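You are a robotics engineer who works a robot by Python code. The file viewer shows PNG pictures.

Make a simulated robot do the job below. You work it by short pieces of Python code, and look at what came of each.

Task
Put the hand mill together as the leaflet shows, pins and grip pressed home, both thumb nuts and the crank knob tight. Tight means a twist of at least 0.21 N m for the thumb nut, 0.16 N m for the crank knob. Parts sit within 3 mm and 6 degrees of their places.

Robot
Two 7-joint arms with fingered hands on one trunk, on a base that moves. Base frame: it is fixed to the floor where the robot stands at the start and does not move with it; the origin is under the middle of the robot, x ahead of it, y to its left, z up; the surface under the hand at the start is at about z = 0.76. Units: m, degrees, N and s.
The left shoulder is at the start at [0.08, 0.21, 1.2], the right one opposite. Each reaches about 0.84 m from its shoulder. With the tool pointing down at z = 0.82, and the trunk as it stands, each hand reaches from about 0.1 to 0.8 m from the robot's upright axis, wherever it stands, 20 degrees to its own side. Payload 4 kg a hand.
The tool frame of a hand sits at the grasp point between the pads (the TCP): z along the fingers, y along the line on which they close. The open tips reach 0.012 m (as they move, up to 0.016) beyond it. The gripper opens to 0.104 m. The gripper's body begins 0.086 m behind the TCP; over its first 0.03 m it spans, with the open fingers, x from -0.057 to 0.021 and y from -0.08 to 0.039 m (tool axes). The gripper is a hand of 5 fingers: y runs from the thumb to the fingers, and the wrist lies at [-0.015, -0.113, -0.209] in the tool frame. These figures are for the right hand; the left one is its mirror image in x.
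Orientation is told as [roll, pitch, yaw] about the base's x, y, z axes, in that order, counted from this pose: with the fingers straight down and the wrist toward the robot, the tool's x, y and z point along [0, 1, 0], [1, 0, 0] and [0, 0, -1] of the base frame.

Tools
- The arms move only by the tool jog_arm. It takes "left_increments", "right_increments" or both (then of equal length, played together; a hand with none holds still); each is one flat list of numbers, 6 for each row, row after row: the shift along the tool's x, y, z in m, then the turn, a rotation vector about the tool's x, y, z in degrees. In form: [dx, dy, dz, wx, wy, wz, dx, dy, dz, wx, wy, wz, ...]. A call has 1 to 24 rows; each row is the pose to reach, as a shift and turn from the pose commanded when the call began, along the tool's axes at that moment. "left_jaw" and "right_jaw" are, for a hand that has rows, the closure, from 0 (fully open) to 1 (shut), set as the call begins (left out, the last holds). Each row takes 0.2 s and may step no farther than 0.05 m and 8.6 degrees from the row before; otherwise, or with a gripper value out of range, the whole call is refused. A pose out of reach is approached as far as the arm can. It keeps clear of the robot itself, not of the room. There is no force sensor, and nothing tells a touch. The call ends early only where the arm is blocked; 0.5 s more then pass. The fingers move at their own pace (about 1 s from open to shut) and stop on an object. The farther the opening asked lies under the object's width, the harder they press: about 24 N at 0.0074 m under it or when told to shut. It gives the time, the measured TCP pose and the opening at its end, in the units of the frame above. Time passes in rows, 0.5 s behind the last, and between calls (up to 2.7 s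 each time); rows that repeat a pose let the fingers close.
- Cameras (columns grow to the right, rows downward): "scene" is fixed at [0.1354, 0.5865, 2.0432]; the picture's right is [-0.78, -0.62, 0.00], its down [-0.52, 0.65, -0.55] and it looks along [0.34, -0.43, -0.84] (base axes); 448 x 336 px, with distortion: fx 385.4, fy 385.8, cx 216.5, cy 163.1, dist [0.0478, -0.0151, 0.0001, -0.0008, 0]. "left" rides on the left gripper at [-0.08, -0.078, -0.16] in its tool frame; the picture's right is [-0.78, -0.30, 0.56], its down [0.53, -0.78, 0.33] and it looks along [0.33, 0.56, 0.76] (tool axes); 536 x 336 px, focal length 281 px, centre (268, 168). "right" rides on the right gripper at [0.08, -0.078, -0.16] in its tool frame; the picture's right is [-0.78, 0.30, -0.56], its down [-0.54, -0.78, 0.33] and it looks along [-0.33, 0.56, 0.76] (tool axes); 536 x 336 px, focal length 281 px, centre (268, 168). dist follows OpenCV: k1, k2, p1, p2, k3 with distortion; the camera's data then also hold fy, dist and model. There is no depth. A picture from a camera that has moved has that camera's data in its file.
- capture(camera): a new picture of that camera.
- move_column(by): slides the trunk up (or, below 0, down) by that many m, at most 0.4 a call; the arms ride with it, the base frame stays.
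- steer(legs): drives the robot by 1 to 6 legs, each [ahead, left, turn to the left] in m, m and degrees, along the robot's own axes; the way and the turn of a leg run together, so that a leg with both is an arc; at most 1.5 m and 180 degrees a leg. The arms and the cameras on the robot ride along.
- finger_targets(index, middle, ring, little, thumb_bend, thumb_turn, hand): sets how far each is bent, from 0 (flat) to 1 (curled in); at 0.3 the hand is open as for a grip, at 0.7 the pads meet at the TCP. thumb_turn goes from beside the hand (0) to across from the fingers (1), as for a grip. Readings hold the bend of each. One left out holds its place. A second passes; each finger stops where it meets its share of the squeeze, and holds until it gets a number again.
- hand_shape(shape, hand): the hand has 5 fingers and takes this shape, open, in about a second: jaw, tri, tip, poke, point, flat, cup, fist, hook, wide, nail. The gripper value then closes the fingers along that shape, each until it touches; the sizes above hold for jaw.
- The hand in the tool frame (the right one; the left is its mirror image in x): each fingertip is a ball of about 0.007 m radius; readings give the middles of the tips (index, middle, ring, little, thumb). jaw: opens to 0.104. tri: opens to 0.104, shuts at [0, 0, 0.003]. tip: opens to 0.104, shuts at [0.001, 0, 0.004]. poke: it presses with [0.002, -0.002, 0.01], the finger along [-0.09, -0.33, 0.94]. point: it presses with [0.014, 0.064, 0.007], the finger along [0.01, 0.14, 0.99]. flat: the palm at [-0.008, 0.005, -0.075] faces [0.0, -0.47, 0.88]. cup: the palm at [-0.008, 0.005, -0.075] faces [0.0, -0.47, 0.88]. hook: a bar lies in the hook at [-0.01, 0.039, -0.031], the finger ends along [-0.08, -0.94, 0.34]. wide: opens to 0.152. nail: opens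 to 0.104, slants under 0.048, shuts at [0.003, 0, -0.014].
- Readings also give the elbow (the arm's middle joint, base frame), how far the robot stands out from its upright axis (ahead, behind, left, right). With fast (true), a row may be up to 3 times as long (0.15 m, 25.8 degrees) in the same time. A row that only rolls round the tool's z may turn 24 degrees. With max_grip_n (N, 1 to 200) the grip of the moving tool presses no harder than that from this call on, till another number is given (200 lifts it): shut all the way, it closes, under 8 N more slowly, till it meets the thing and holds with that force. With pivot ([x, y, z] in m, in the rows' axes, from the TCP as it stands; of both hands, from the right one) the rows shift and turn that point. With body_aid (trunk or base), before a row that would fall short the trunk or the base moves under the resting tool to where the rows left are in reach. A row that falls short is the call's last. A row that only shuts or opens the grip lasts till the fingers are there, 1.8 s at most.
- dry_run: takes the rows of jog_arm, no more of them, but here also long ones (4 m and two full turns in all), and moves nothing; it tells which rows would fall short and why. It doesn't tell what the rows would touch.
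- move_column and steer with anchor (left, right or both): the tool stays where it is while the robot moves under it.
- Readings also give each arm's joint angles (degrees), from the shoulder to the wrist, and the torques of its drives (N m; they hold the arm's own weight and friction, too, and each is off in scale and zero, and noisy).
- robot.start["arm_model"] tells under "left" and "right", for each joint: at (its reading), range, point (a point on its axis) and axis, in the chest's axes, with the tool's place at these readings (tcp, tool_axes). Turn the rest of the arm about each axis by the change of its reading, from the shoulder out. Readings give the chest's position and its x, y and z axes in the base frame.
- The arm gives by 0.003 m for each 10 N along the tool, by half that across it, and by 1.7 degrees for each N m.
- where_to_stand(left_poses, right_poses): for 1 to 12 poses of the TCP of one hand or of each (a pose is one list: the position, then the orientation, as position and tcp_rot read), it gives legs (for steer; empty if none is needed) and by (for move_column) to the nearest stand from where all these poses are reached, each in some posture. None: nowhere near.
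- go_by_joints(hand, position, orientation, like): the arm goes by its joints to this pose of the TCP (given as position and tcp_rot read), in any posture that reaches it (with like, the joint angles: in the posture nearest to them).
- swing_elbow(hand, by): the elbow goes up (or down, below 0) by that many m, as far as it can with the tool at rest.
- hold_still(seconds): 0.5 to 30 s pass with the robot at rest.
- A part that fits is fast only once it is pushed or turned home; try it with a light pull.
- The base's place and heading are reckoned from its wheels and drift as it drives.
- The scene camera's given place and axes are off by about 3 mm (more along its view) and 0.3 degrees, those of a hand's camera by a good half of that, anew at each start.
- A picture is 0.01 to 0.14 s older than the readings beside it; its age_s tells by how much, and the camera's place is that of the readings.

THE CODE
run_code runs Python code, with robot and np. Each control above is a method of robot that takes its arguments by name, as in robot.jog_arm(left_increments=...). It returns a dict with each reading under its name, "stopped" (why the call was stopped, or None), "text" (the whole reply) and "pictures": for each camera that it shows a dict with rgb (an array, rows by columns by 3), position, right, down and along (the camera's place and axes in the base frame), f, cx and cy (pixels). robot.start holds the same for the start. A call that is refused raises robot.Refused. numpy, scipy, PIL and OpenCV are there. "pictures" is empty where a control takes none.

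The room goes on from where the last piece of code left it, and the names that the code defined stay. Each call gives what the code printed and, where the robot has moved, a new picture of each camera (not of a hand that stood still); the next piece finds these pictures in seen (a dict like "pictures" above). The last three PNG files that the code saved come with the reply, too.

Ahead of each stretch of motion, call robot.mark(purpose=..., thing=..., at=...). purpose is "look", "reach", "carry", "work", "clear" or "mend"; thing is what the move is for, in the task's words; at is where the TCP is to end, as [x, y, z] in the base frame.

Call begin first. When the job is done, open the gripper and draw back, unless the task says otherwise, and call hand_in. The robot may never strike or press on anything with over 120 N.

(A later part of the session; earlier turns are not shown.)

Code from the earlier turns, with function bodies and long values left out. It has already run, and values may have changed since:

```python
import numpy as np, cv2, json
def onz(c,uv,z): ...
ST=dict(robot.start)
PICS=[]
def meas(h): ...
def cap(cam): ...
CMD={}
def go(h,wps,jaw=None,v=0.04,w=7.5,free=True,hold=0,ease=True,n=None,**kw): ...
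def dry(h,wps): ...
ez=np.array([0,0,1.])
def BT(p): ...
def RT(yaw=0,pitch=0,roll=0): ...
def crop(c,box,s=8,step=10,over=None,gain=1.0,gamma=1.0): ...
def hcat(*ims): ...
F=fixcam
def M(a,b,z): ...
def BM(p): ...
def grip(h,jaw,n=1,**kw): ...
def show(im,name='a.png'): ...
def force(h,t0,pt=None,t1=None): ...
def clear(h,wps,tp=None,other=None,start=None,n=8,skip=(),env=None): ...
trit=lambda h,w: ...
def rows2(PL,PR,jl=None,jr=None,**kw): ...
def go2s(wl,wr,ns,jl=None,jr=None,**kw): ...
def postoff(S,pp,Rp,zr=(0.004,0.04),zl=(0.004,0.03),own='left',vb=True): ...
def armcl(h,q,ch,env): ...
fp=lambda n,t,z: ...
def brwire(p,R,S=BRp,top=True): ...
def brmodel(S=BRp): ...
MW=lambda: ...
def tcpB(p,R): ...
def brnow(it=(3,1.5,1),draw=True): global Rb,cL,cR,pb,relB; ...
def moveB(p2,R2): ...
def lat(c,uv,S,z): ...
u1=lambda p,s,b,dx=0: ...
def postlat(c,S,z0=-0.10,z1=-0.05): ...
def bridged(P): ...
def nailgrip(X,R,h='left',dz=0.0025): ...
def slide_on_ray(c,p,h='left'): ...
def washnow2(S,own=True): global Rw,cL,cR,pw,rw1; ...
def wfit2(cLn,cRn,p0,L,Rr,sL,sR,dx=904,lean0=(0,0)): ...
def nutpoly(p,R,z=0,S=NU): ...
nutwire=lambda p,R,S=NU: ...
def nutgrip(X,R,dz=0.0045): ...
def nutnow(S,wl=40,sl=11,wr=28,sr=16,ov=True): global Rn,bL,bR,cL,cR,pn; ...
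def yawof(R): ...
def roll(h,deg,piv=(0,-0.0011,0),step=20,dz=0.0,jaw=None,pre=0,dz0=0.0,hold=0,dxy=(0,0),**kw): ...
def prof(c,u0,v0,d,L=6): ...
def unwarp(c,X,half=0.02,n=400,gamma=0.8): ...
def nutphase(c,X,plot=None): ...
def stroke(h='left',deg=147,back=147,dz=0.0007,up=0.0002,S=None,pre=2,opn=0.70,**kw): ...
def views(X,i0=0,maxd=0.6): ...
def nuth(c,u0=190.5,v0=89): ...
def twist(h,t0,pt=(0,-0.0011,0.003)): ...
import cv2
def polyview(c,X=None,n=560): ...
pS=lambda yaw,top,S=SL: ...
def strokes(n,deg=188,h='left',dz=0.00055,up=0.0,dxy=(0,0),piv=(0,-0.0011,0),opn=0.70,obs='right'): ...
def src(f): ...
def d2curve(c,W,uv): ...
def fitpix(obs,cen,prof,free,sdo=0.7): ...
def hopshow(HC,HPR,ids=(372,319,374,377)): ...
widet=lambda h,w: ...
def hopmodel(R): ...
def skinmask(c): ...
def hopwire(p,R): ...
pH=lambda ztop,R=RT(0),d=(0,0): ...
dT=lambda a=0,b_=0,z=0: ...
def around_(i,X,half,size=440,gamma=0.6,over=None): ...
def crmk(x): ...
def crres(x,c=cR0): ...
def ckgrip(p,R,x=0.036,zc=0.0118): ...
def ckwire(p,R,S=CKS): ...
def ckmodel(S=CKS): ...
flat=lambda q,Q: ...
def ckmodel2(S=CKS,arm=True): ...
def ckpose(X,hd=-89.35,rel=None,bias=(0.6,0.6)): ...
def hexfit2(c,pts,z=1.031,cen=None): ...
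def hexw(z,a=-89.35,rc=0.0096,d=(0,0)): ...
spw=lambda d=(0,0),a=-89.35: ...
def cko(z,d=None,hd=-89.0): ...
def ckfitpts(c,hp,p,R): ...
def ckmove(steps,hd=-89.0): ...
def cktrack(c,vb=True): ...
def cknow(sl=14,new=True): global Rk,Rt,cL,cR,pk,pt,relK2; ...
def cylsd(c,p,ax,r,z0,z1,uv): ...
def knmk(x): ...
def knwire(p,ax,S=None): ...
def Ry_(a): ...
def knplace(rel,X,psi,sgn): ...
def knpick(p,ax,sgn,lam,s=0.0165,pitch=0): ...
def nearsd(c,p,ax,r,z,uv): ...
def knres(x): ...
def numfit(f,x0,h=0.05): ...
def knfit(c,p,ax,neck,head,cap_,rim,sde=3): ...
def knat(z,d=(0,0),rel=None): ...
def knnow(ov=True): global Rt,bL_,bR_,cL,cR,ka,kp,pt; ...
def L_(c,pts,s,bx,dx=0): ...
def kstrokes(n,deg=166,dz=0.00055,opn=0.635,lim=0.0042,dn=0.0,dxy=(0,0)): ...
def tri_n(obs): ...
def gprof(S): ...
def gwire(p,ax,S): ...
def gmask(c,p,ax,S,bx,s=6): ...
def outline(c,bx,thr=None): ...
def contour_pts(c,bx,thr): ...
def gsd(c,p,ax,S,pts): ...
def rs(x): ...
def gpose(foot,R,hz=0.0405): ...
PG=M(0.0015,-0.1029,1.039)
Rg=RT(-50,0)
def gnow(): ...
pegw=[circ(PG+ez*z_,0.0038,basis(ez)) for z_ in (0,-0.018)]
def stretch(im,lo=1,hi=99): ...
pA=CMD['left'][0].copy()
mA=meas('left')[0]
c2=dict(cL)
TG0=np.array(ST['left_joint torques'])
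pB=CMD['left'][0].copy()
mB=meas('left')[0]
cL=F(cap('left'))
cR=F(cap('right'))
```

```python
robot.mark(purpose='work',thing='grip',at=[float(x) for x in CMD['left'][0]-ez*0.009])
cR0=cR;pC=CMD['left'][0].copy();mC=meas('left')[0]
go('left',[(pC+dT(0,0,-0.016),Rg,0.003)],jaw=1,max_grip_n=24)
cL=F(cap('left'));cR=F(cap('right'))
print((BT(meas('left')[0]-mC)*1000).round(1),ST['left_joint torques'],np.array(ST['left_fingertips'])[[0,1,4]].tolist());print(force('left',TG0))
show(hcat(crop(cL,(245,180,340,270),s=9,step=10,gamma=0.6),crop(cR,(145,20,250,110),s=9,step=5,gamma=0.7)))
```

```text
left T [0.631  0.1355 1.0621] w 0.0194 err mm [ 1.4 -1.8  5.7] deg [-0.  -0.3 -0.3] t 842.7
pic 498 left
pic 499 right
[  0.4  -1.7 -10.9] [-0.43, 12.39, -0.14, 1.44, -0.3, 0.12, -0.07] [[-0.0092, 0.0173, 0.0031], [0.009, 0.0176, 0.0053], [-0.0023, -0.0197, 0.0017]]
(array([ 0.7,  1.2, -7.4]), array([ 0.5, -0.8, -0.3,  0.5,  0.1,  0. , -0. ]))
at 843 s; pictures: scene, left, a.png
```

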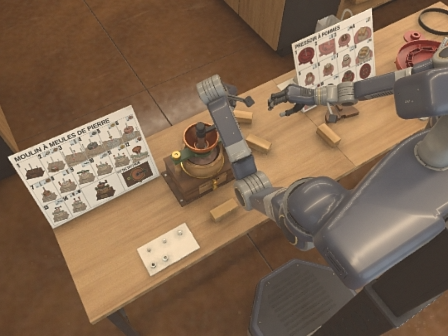

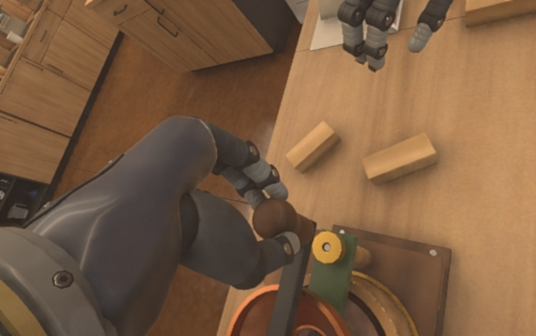

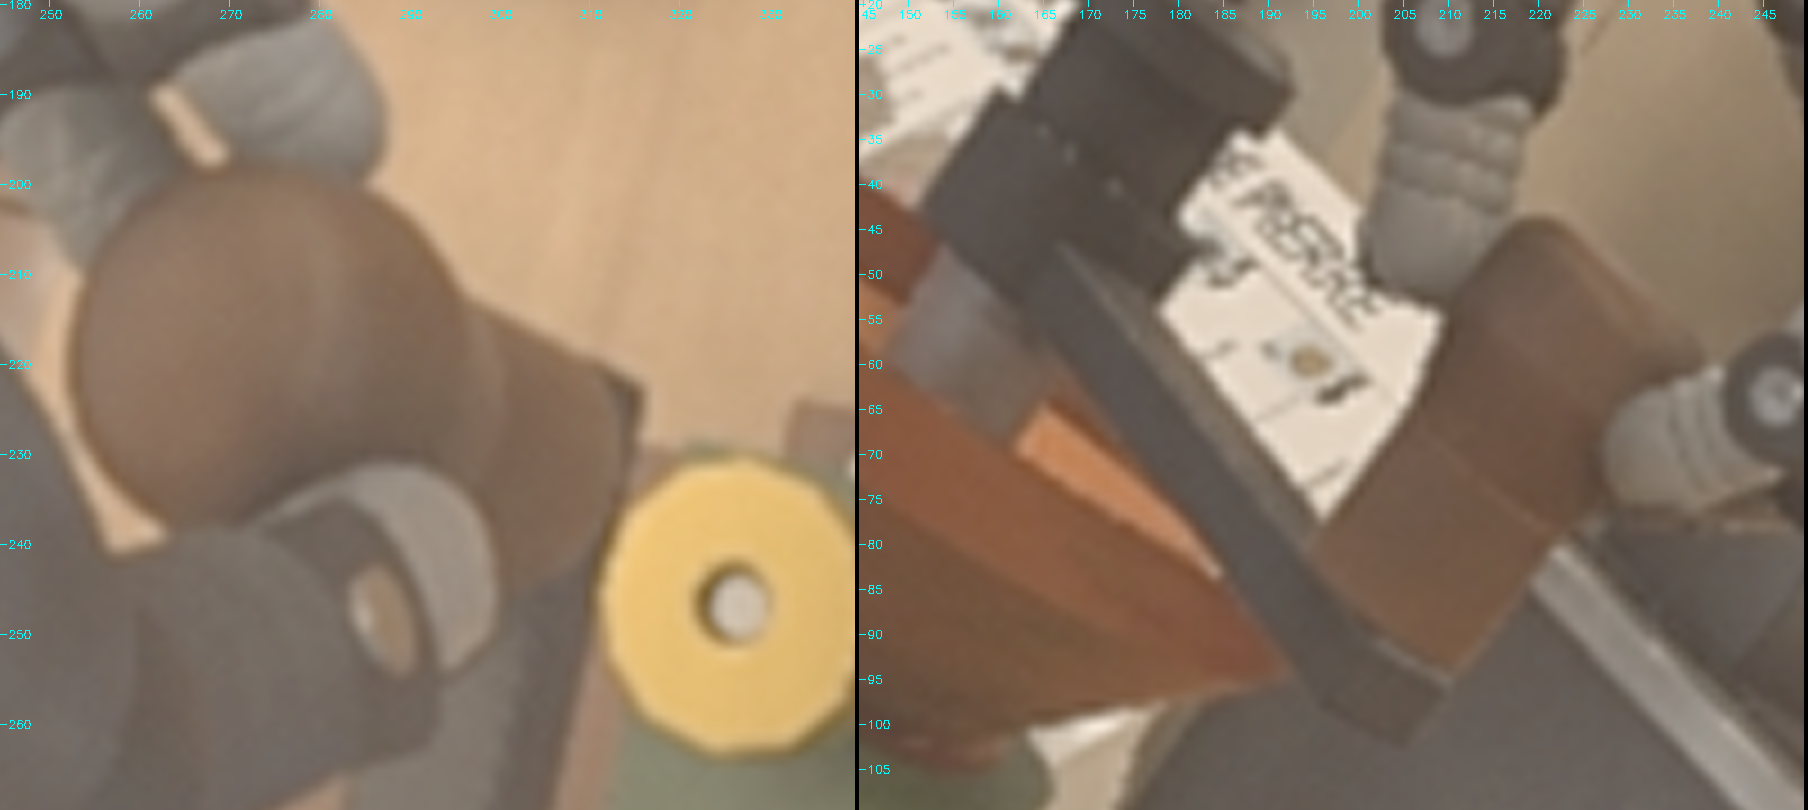

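```python
show(hcat(crop(cR0,(188,66,226,106),s=22,step=5,gamma=0.6,gain=1.2),crop(cR,(188,66,226,106),s=22,step=5,gamma=0.6,gain=1.2)))
show(hcat(crop(cR0,(145,15,200,70),s=15,step=5,gamma=0.6,gain=1.2),crop(cR,(145,15,200,70),s=15,step=5,gamma=0.6,gain=1.2)),'b.png')
```

```text
at 843 s; pictures: a.png, b.png
```

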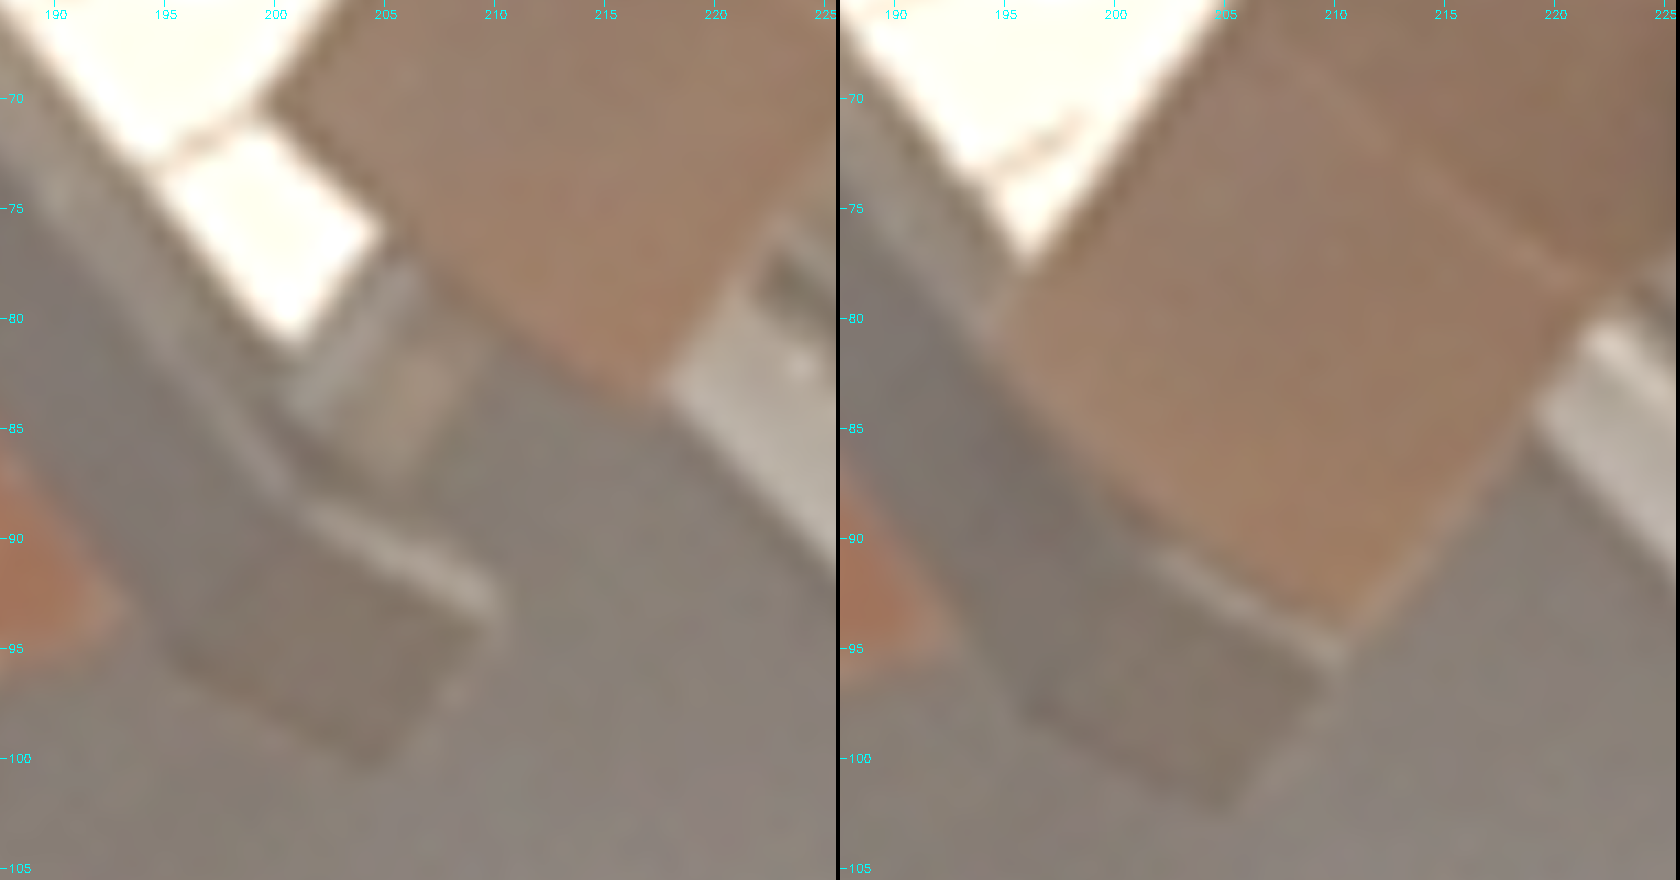

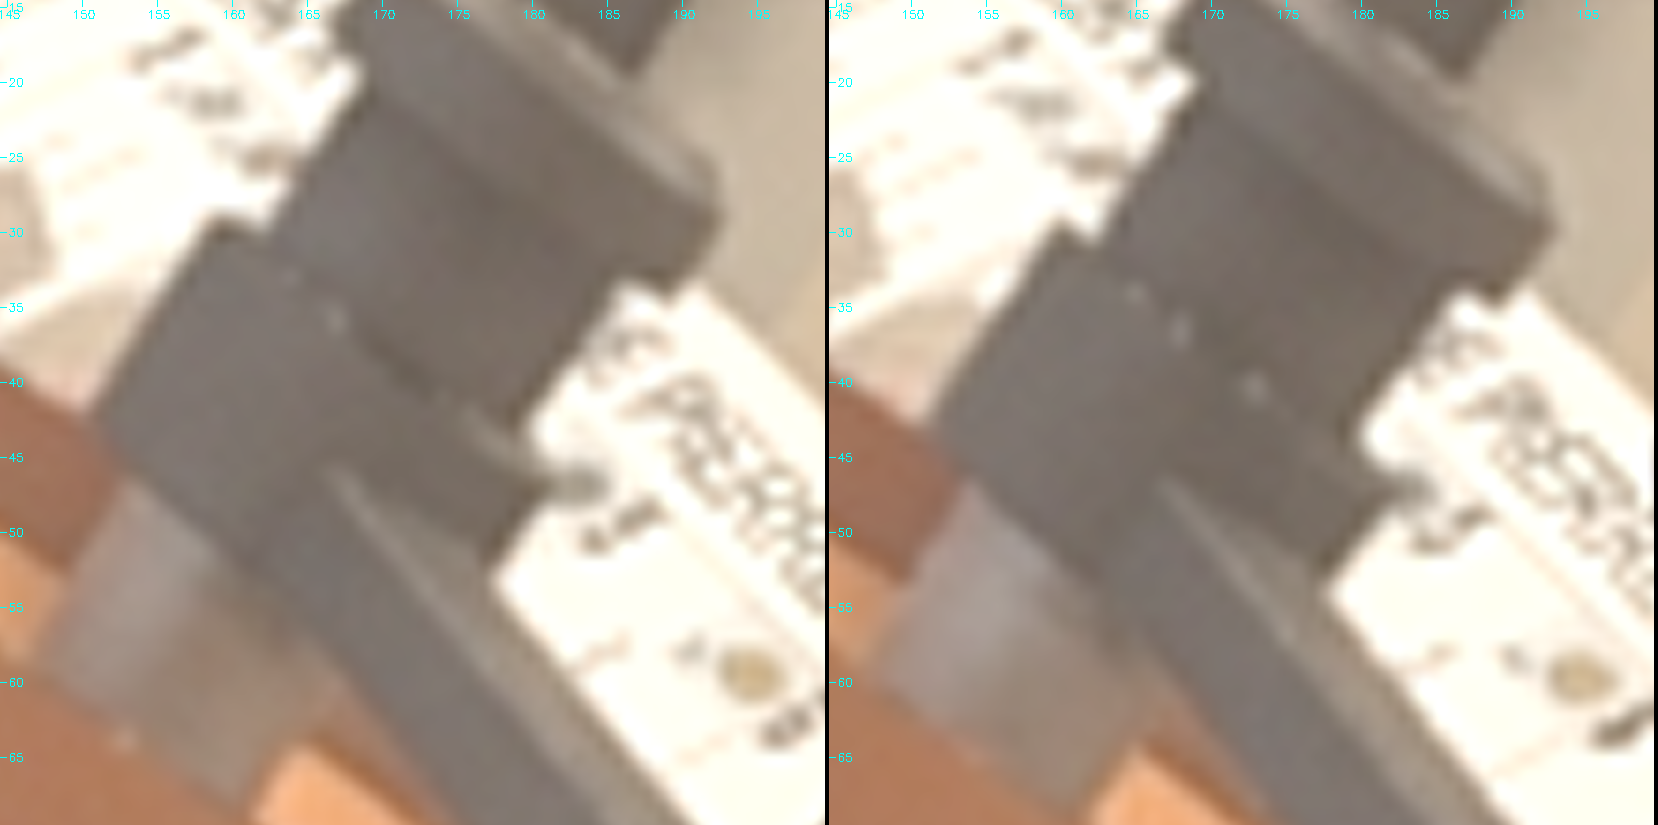

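```python
cR1=cR
go('left',[(pC+dT(0,0,-0.027),Rg,0.003)],jaw=1)
cL=F(cap('left'));cR=F(cap('right'))
print((BT(meas('left')[0]-mC)*1000).round(1),ST['left_joint torques'],np.array(ST['left_fingertips'])[[0,1,4]].tolist());print(force('left',TG0))
show(hcat(crop(cR1,(185,40,240,108),s=14,step=5,gamma=0.6,gain=1.2),crop(cR,(185,40,240,108),s=14,step=5,gamma=0.6,gain=1.2)))
```

```text
left T [0.6318 0.1356 1.0584] w 0.0194 err mm [ 2.3 -1.7 13. ] deg [-0.2 -0.9 -0.3] t 843.9
pic 500 left
pic 501 right
[  1.2  -1.6 -14.6] [-0.5, 4.32, -1.03, -2.9, -1.23, -0.67, -0.23] [[-0.0093, 0.0171, 0.004], [0.009, 0.0176, 0.0053], [-0.0023, -0.0197, 0.0017]]
(array([  2.5,  -0.3, -22.2]), array([ 0.1, -0. , -0.4,  0.1, -0. ,  0. , -0. ]))
at 844 s; pictures: scene, a.png
```

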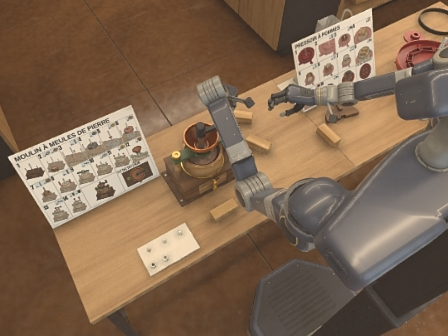

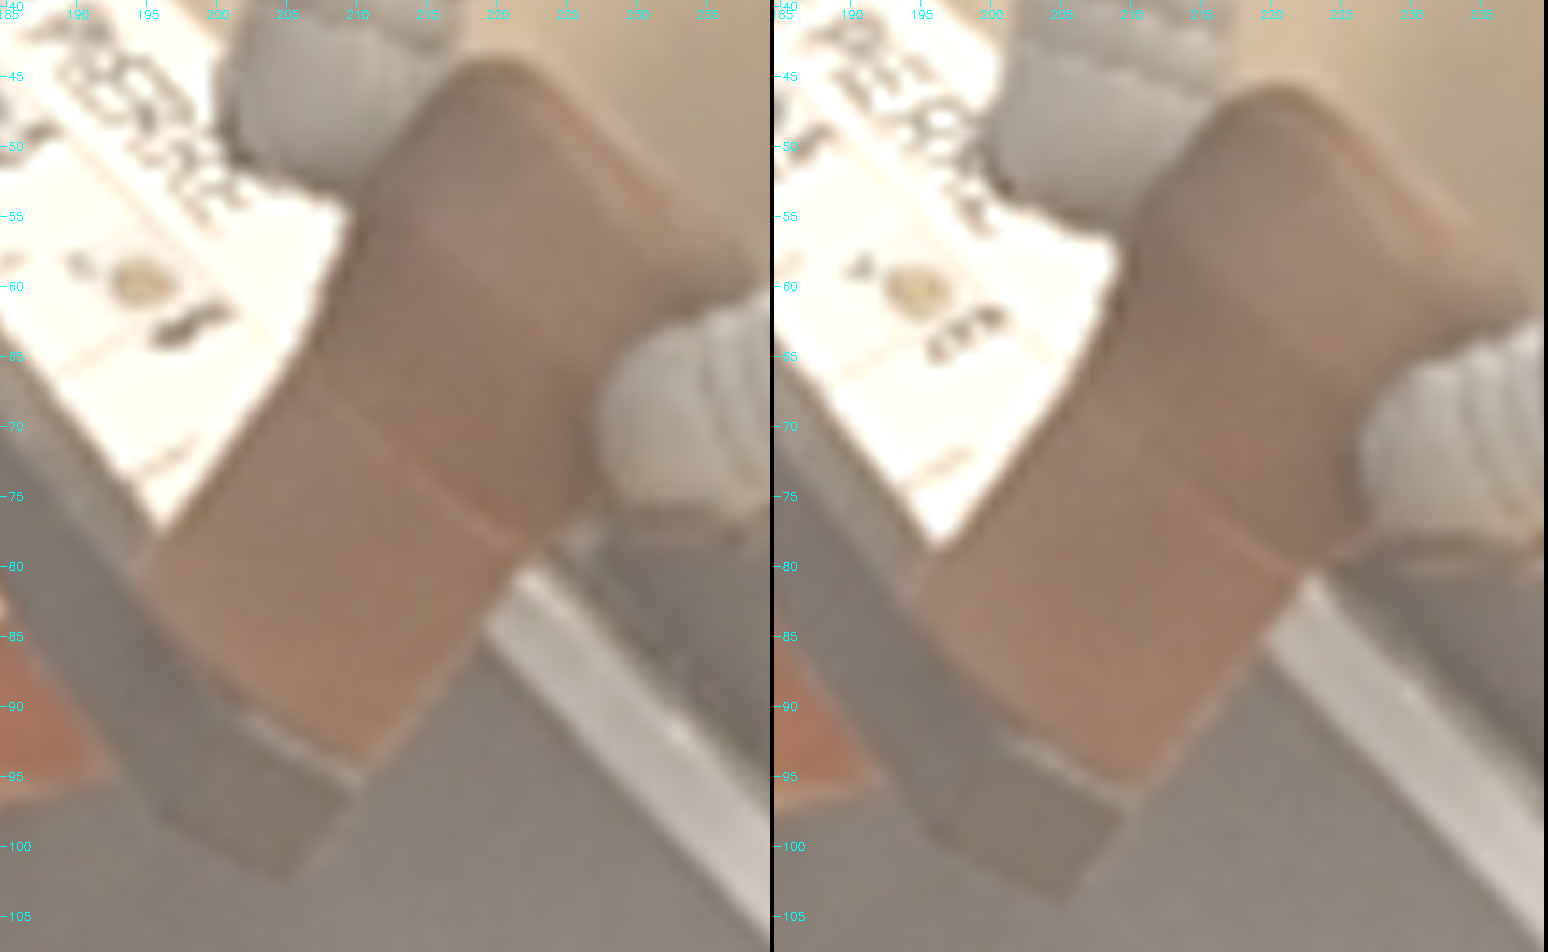

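```python
cR2=cR
go('left',[(pC+dT(0,0,-0.0035),Rg,0.005)],jaw=1)
cL=F(cap('left'));cR=F(cap('right'))
print((BT(meas('left')[0]-mC)*1000).round(1),ST['left_joint torques'],np.array(ST['left_fingertips'])[[0,1,4]].tolist());print(force('left',TG0))
show(hcat(crop(cR0,(185,30,245,108),s=10,step=5,gamma=0.6,gain=1.2),crop(cR2,(185,30,245,108),s=10,step=5,gamma=0.6,gain=1.2),crop(cR,(185,30,245,108),s=10,step=5,gamma=0.6,gain=1.2)))
```

```text
left T [0.6308 0.1381 1.0663] w 0.0195 err mm [ 1.2  0.8 -2.6] deg [-0.  -0.   0.3] t 845.5
pic 502 left
pic 503 right
[ 0.2  0.9 -6.7] [-0.45, 16.85, 0.03, 4.3, 0.93, 0.58, 0.11] [[-0.0086, 0.016, 0.0049], [0.0105, 0.0171, 0.0046], [-0.0003, -0.0201, 0.0035]]
(array([-1.1, -0.2,  2.4]), array([-0.4, -0.5, -0.3,  0.6, -0. ,  0. , -0.1]))
at 845 s; pictures: scene, left, a.png
```

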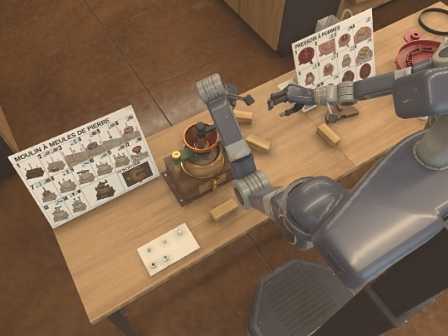

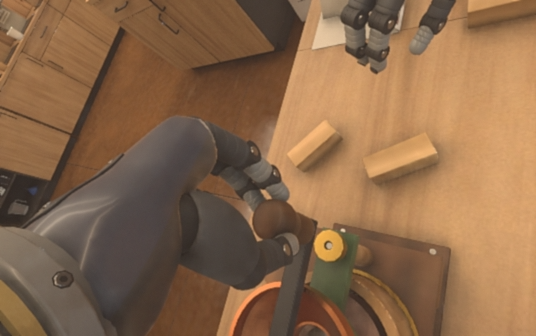

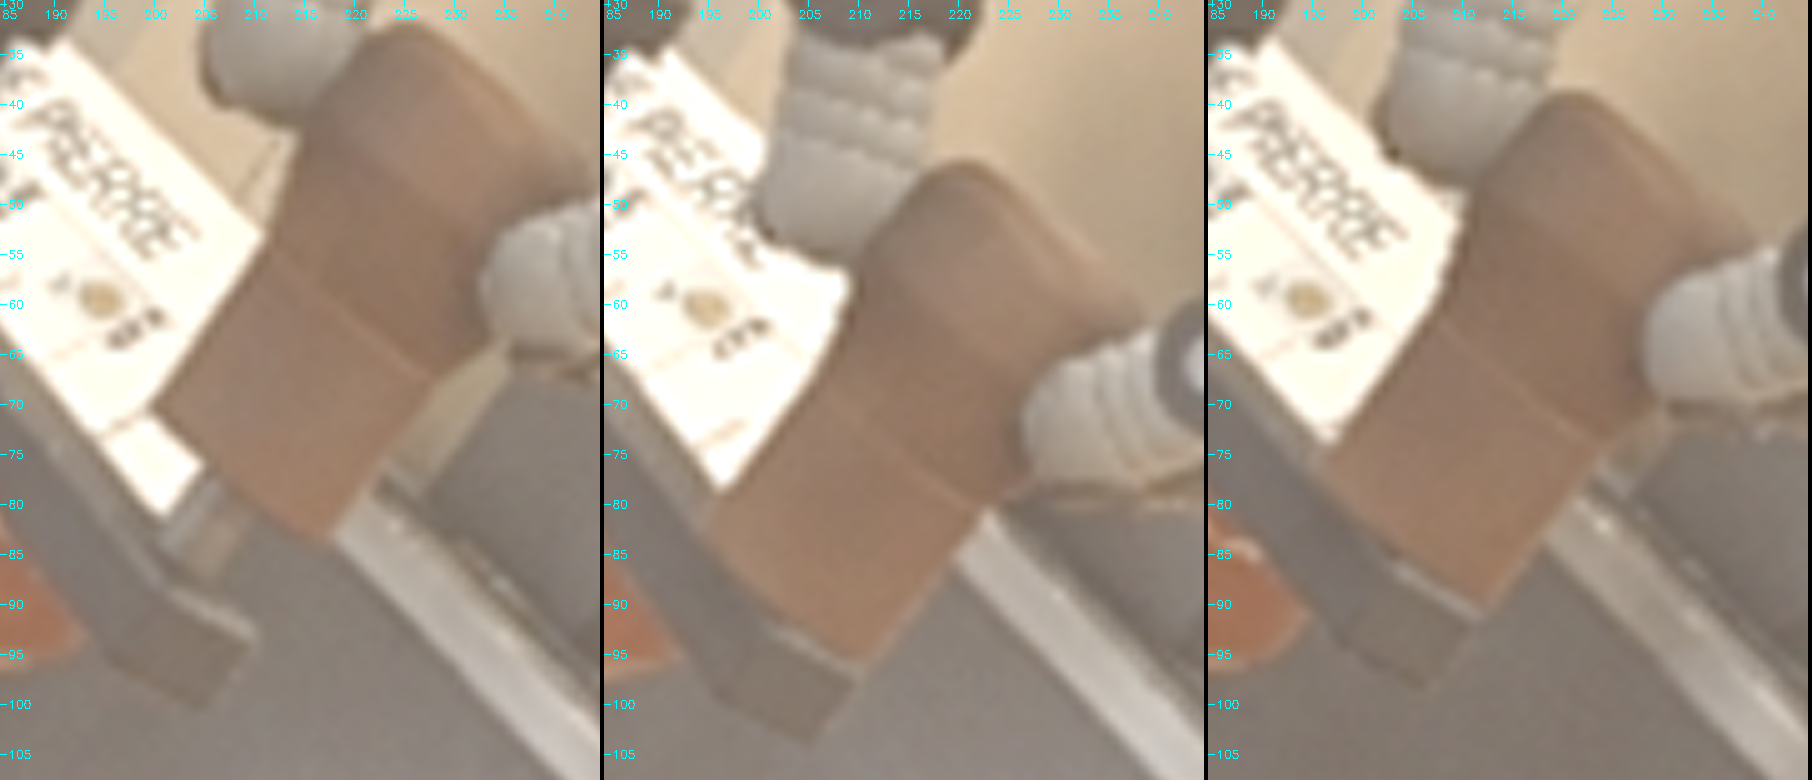

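```python
cR3=cR
go('left',[(pC+dT(0,0,0.0005),Rg,0.004)],jaw=1)
cL=F(cap('left'));cR=F(cap('right'))
print((BT(meas('left')[0]-mC)*1000).round(1),ST['left_joint torques'],np.array(ST['left_fingertips'])[[0,1,4]].tolist());print(force('left',TG0))
show(hcat(crop(cR3,(145,15,245,108),s=9,step=5,gamma=0.6,gain=1.2),crop(cR,(145,15,245,108),s=9,step=5,gamma=0.6,gain=1.2)))
```

```text
left T [0.6313 0.1384 1.0698] w 0.0197 err mm [ 1.7  1.1 -3.1] deg [0.  0.1 0.3] t 846.1
pic 504 left
pic 505 right
[ 0.7  1.2 -3.2] [-1.85, 18.68, -0.43, 5.73, 1.48, 1.0, 0.22] [[-0.0097, 0.0142, 0.0033], [0.009, 0.0171, 0.0028], [-0.0003, -0.0201, 0.0035]]
(array([-0.8, -2. ,  5.9]), array([ 0.1, -0.4,  0.1,  0.2,  0.1,  0. , -0.1]))
at 846 s; pictures: scene, a.png
```

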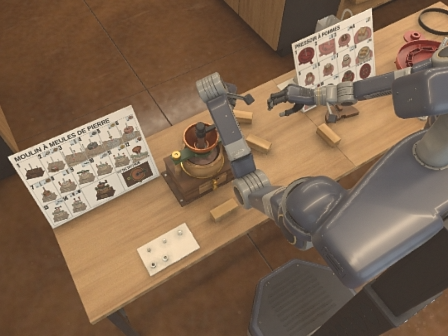

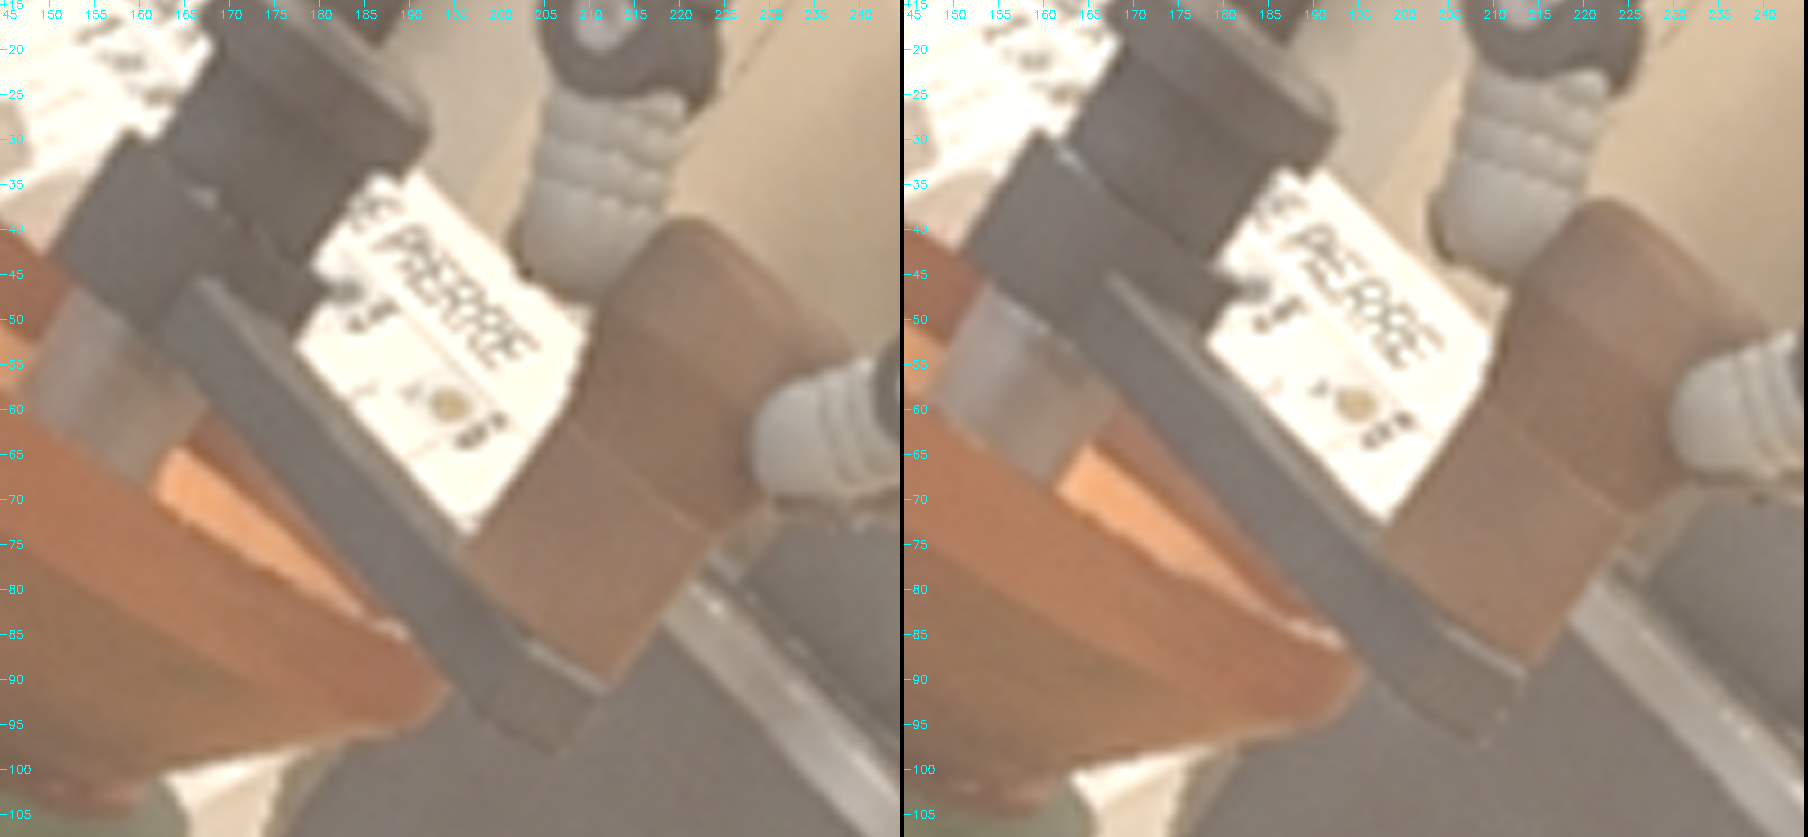

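```python
go('left',[(pC+dT(0.0005,0,-0.0115),Rg,0.005)],jaw=1)
print((BT(meas('left')[0]-mC)*1000).round(1),force('left',TG0)[0])
pUp=CMD['left'][0]+ez*0.06
robot.mark(purpose='clear',thing='grip',at=[float(x) for x in pUp])
grip('left',0.52,n=1)
cL=F(cap('left'));cR=F(cap('right'))
show(hcat(crop(cR0,(145,15,255,108),s=8,step=5,gamma=0.6,gain=1.2),crop(cR,(145,15,255,108),s=8,step=5,gamma=0.6,gain=1.2)))
```

```text
left T [0.6303 0.1342 1.0634] w 0.0195 err mm [ 0.3 -3.1  2.5] deg [ 0.1 -0.2  0.2] t 847.3
[-0.3 -3.  -9.6] [ 0.5  1.3 -4.4]
left grip w 0.0501 bend [0.5, 0.51, 0.96, 0.96, 0.5, 1.0] err [ 0.8  0.8 -1. ] t 849.0
[[-0.0089  0.0317  0.0045]
 [ 0.0091  0.0326  0.0034]
 [ 0.025  -0.007  -0.0569]
 [ 0.0359 -0.0078 -0.0625]
 [ 0.0005 -0.0328  0.0038]]
pic 506 left
pic 507 right
at 849 s; pictures: scene, left, a.png
```

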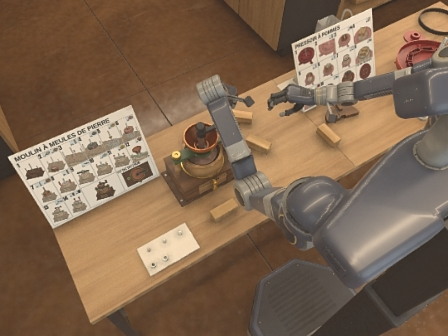

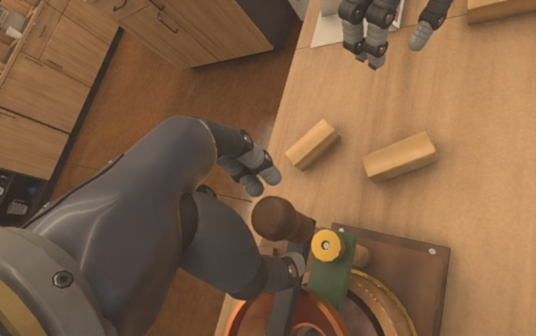

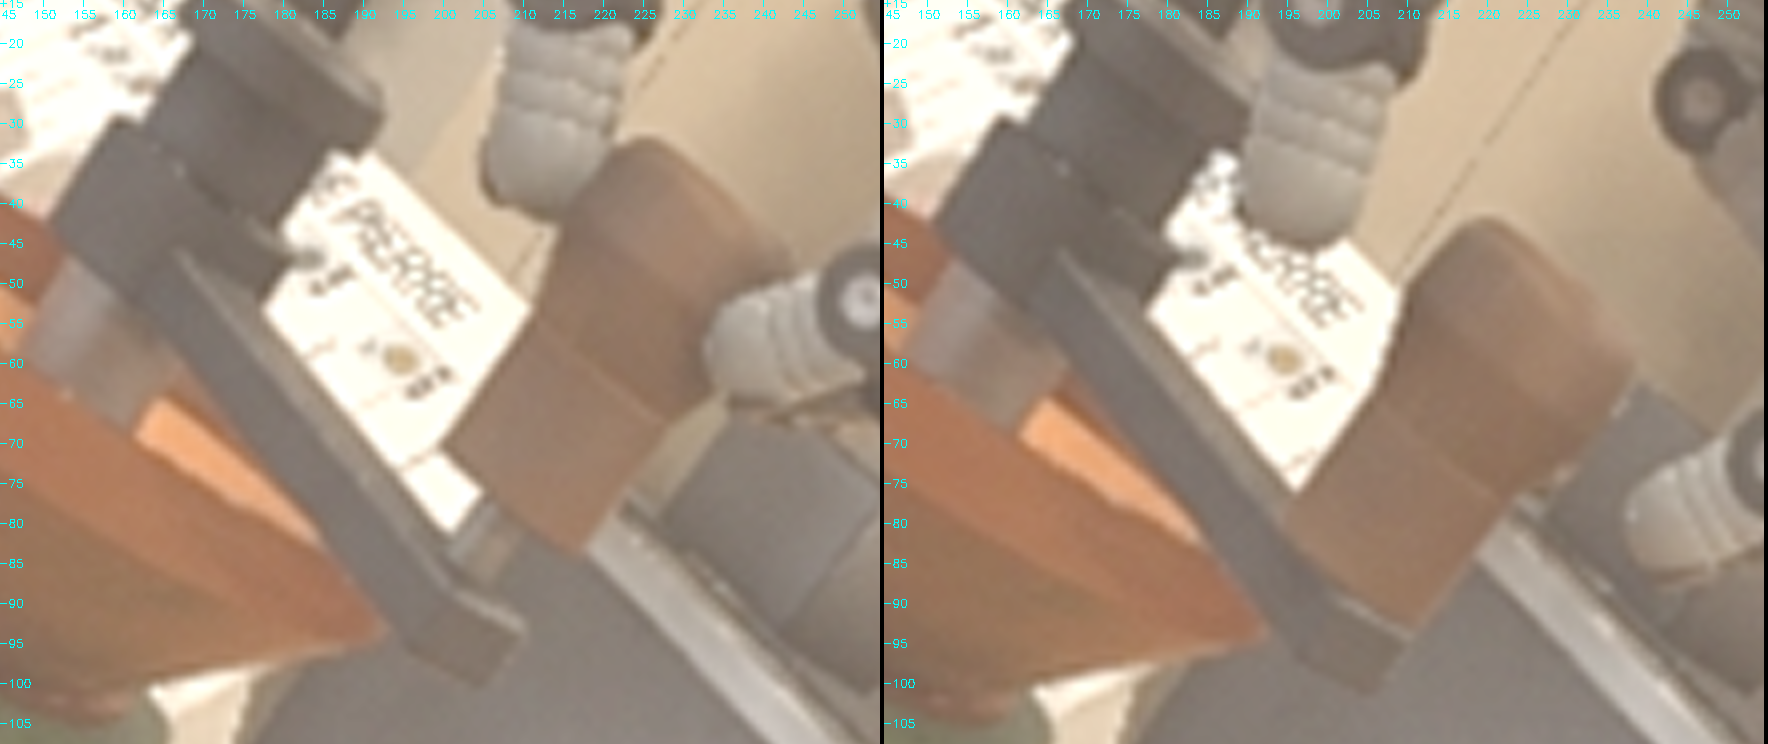

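```python
p0_=CMD['left'][0]
w4=[(p0_+ez*0.045,Rg,0.025),(M(-0.07,-0.07,1.125),RT(-45,-8)),(M(-0.16,0.03,1.11),RT(-35,-22)),(M(-0.20,0.11,1.07),RT(-30,-34))]
clear('left',[w[:2] for w in w4],tp=trit('left',0.05))
o=dry('left',[w[:2] for w in w4])
if 'every row' in o['text']:
    robot.mark(purpose='clear',thing='grip',at=[float(x) for x in w4[-1][0]])
    go('left',w4,jaw=0.45)
    cL=F(cap('left'));cR=F(cap('right'))
    show(around_(cL,M(0,0,0.91),0.19,size=600,gamma=0.7))
    show(crop(cR,(0,0,270,290),s=4,step=0,gamma=0.7),'b.png')
```

```text
left {'cpeg': (28, np.float64(0.12), 51)}
every row is in reach
left fingertips at the last pose, as now bent (base frame): [[0.535, 0.142, 1.083], [0.548, 0.153, 1.083], [0.519, 0.215, 1.112], [0.525, 0.224, 1.116], [0.507, 0.19, 1.048]]
left T [0.426  0.3492 1.0697] w 0.0559 err mm [-1.4  0.8 -0.3] deg [ 0.1 -0.2  0.1] t 851.8
pic 508 left
pic 509 right
at 852 s; pictures: scene, left, a.png, b.png
```

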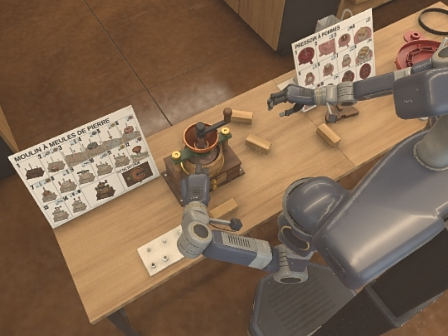

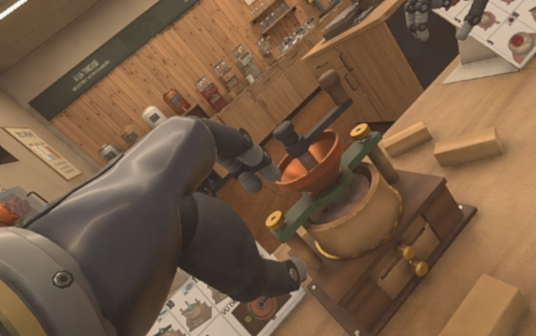

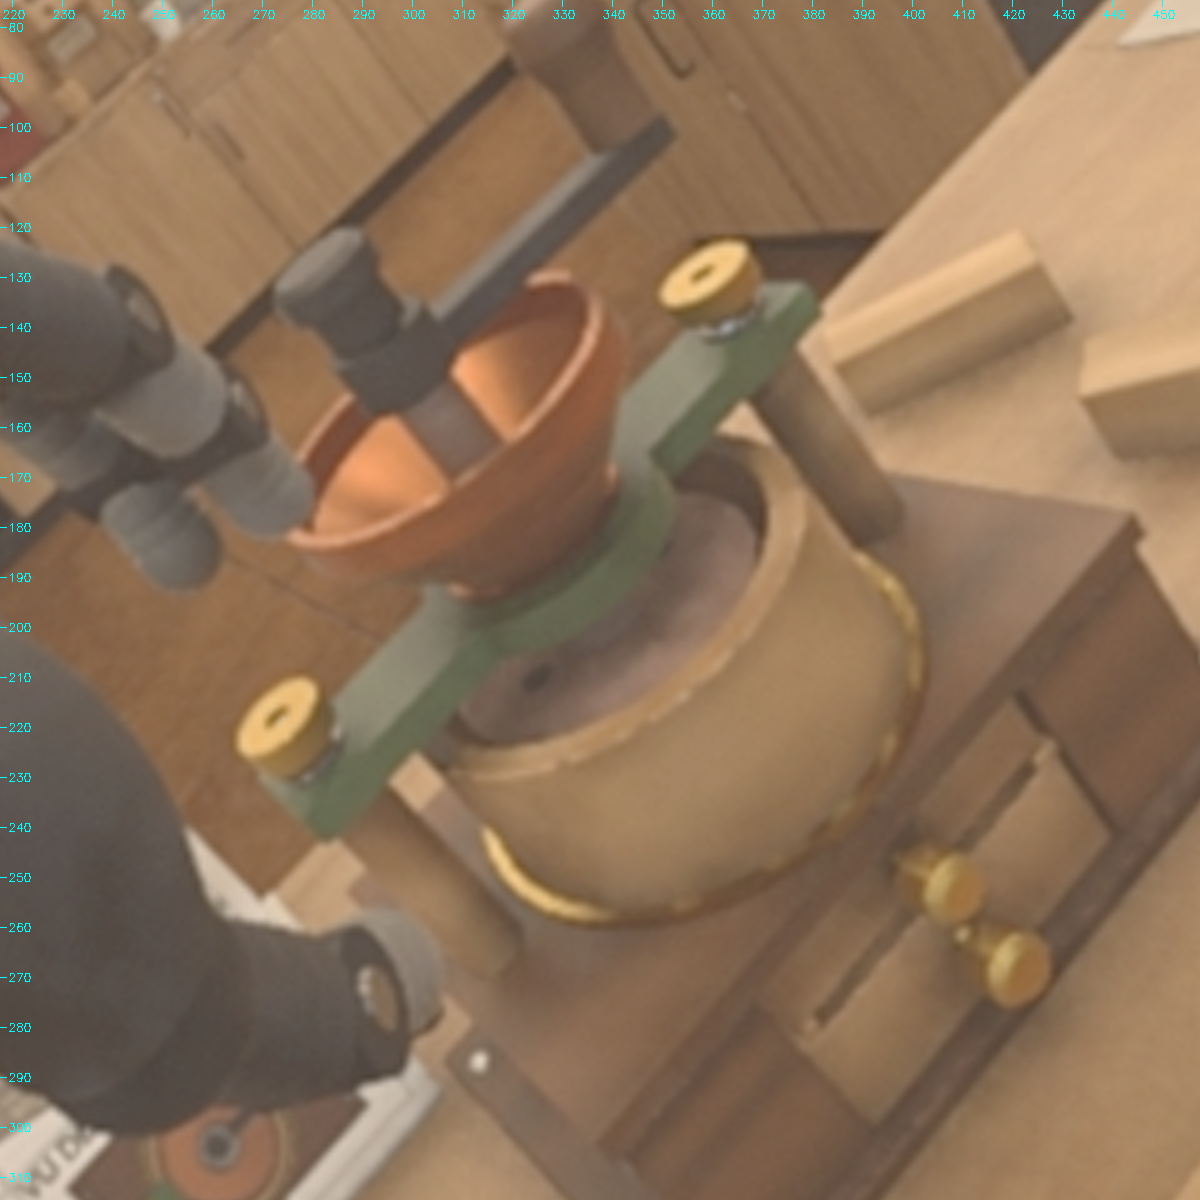

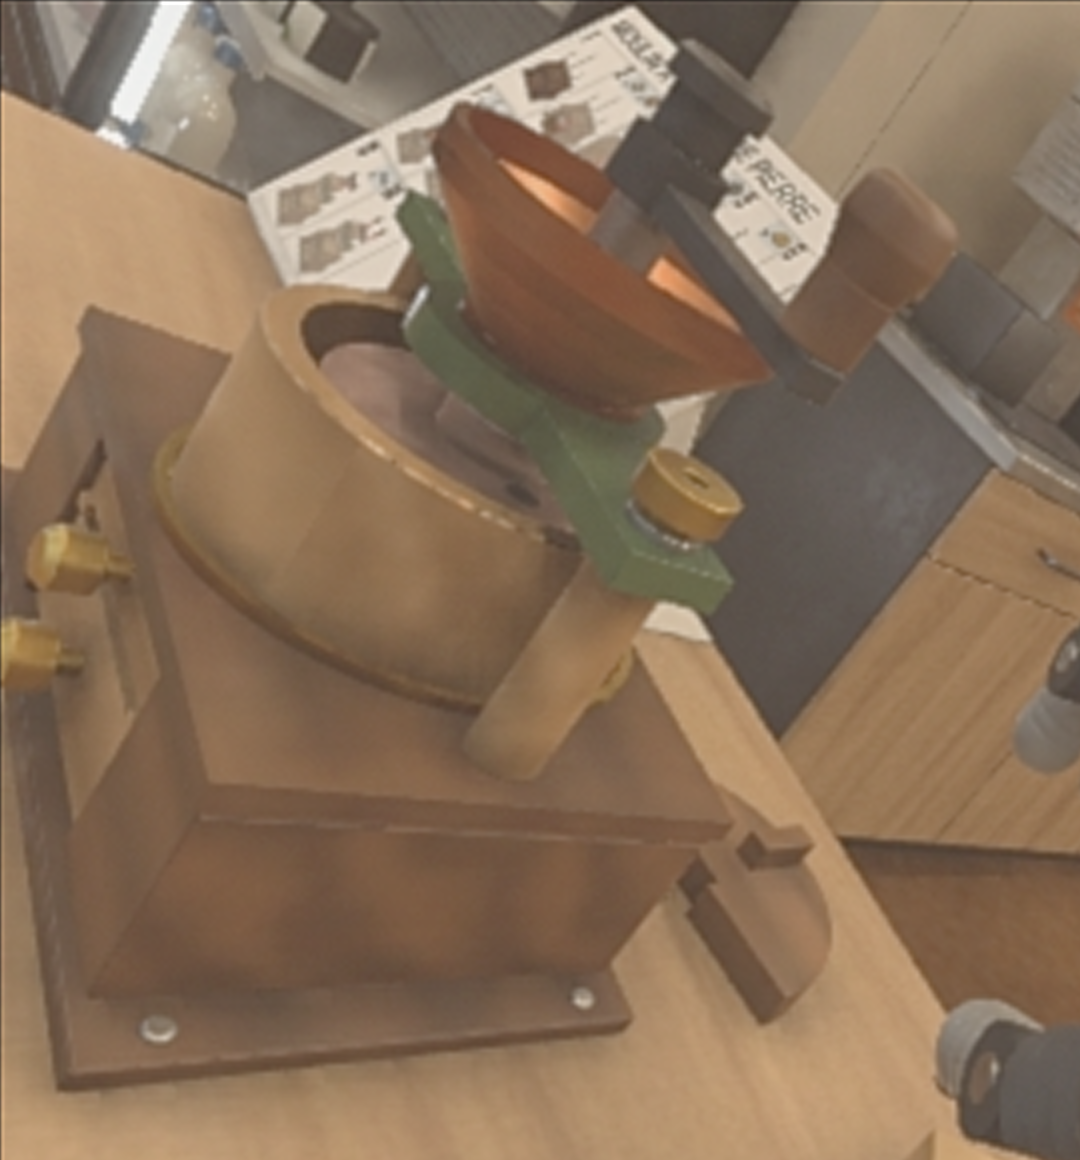

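```python
cS=cap('scene')
s0=robot.start['pictures']['scene']['rgb']
up_=lambda im:cv2.resize(im[60:290,90:400],None,fx=3,fy=3,interpolation=cv2.INTER_CUBIC)
show(hcat(up_(s0),up_(cS['rgb'])))
show(hcat(crop(PICS[459],(0,0,250,290),s=3,step=0,gamma=0.7),crop(cR,(0,0,250,290),s=3,step=0,gamma=0.7)),'b.png')
print(ST['left_width'],ST['right_width'])
```

```text
pic 510 scene
0.0559 0.0412
at 852 s; pictures: a.png, b.png
```

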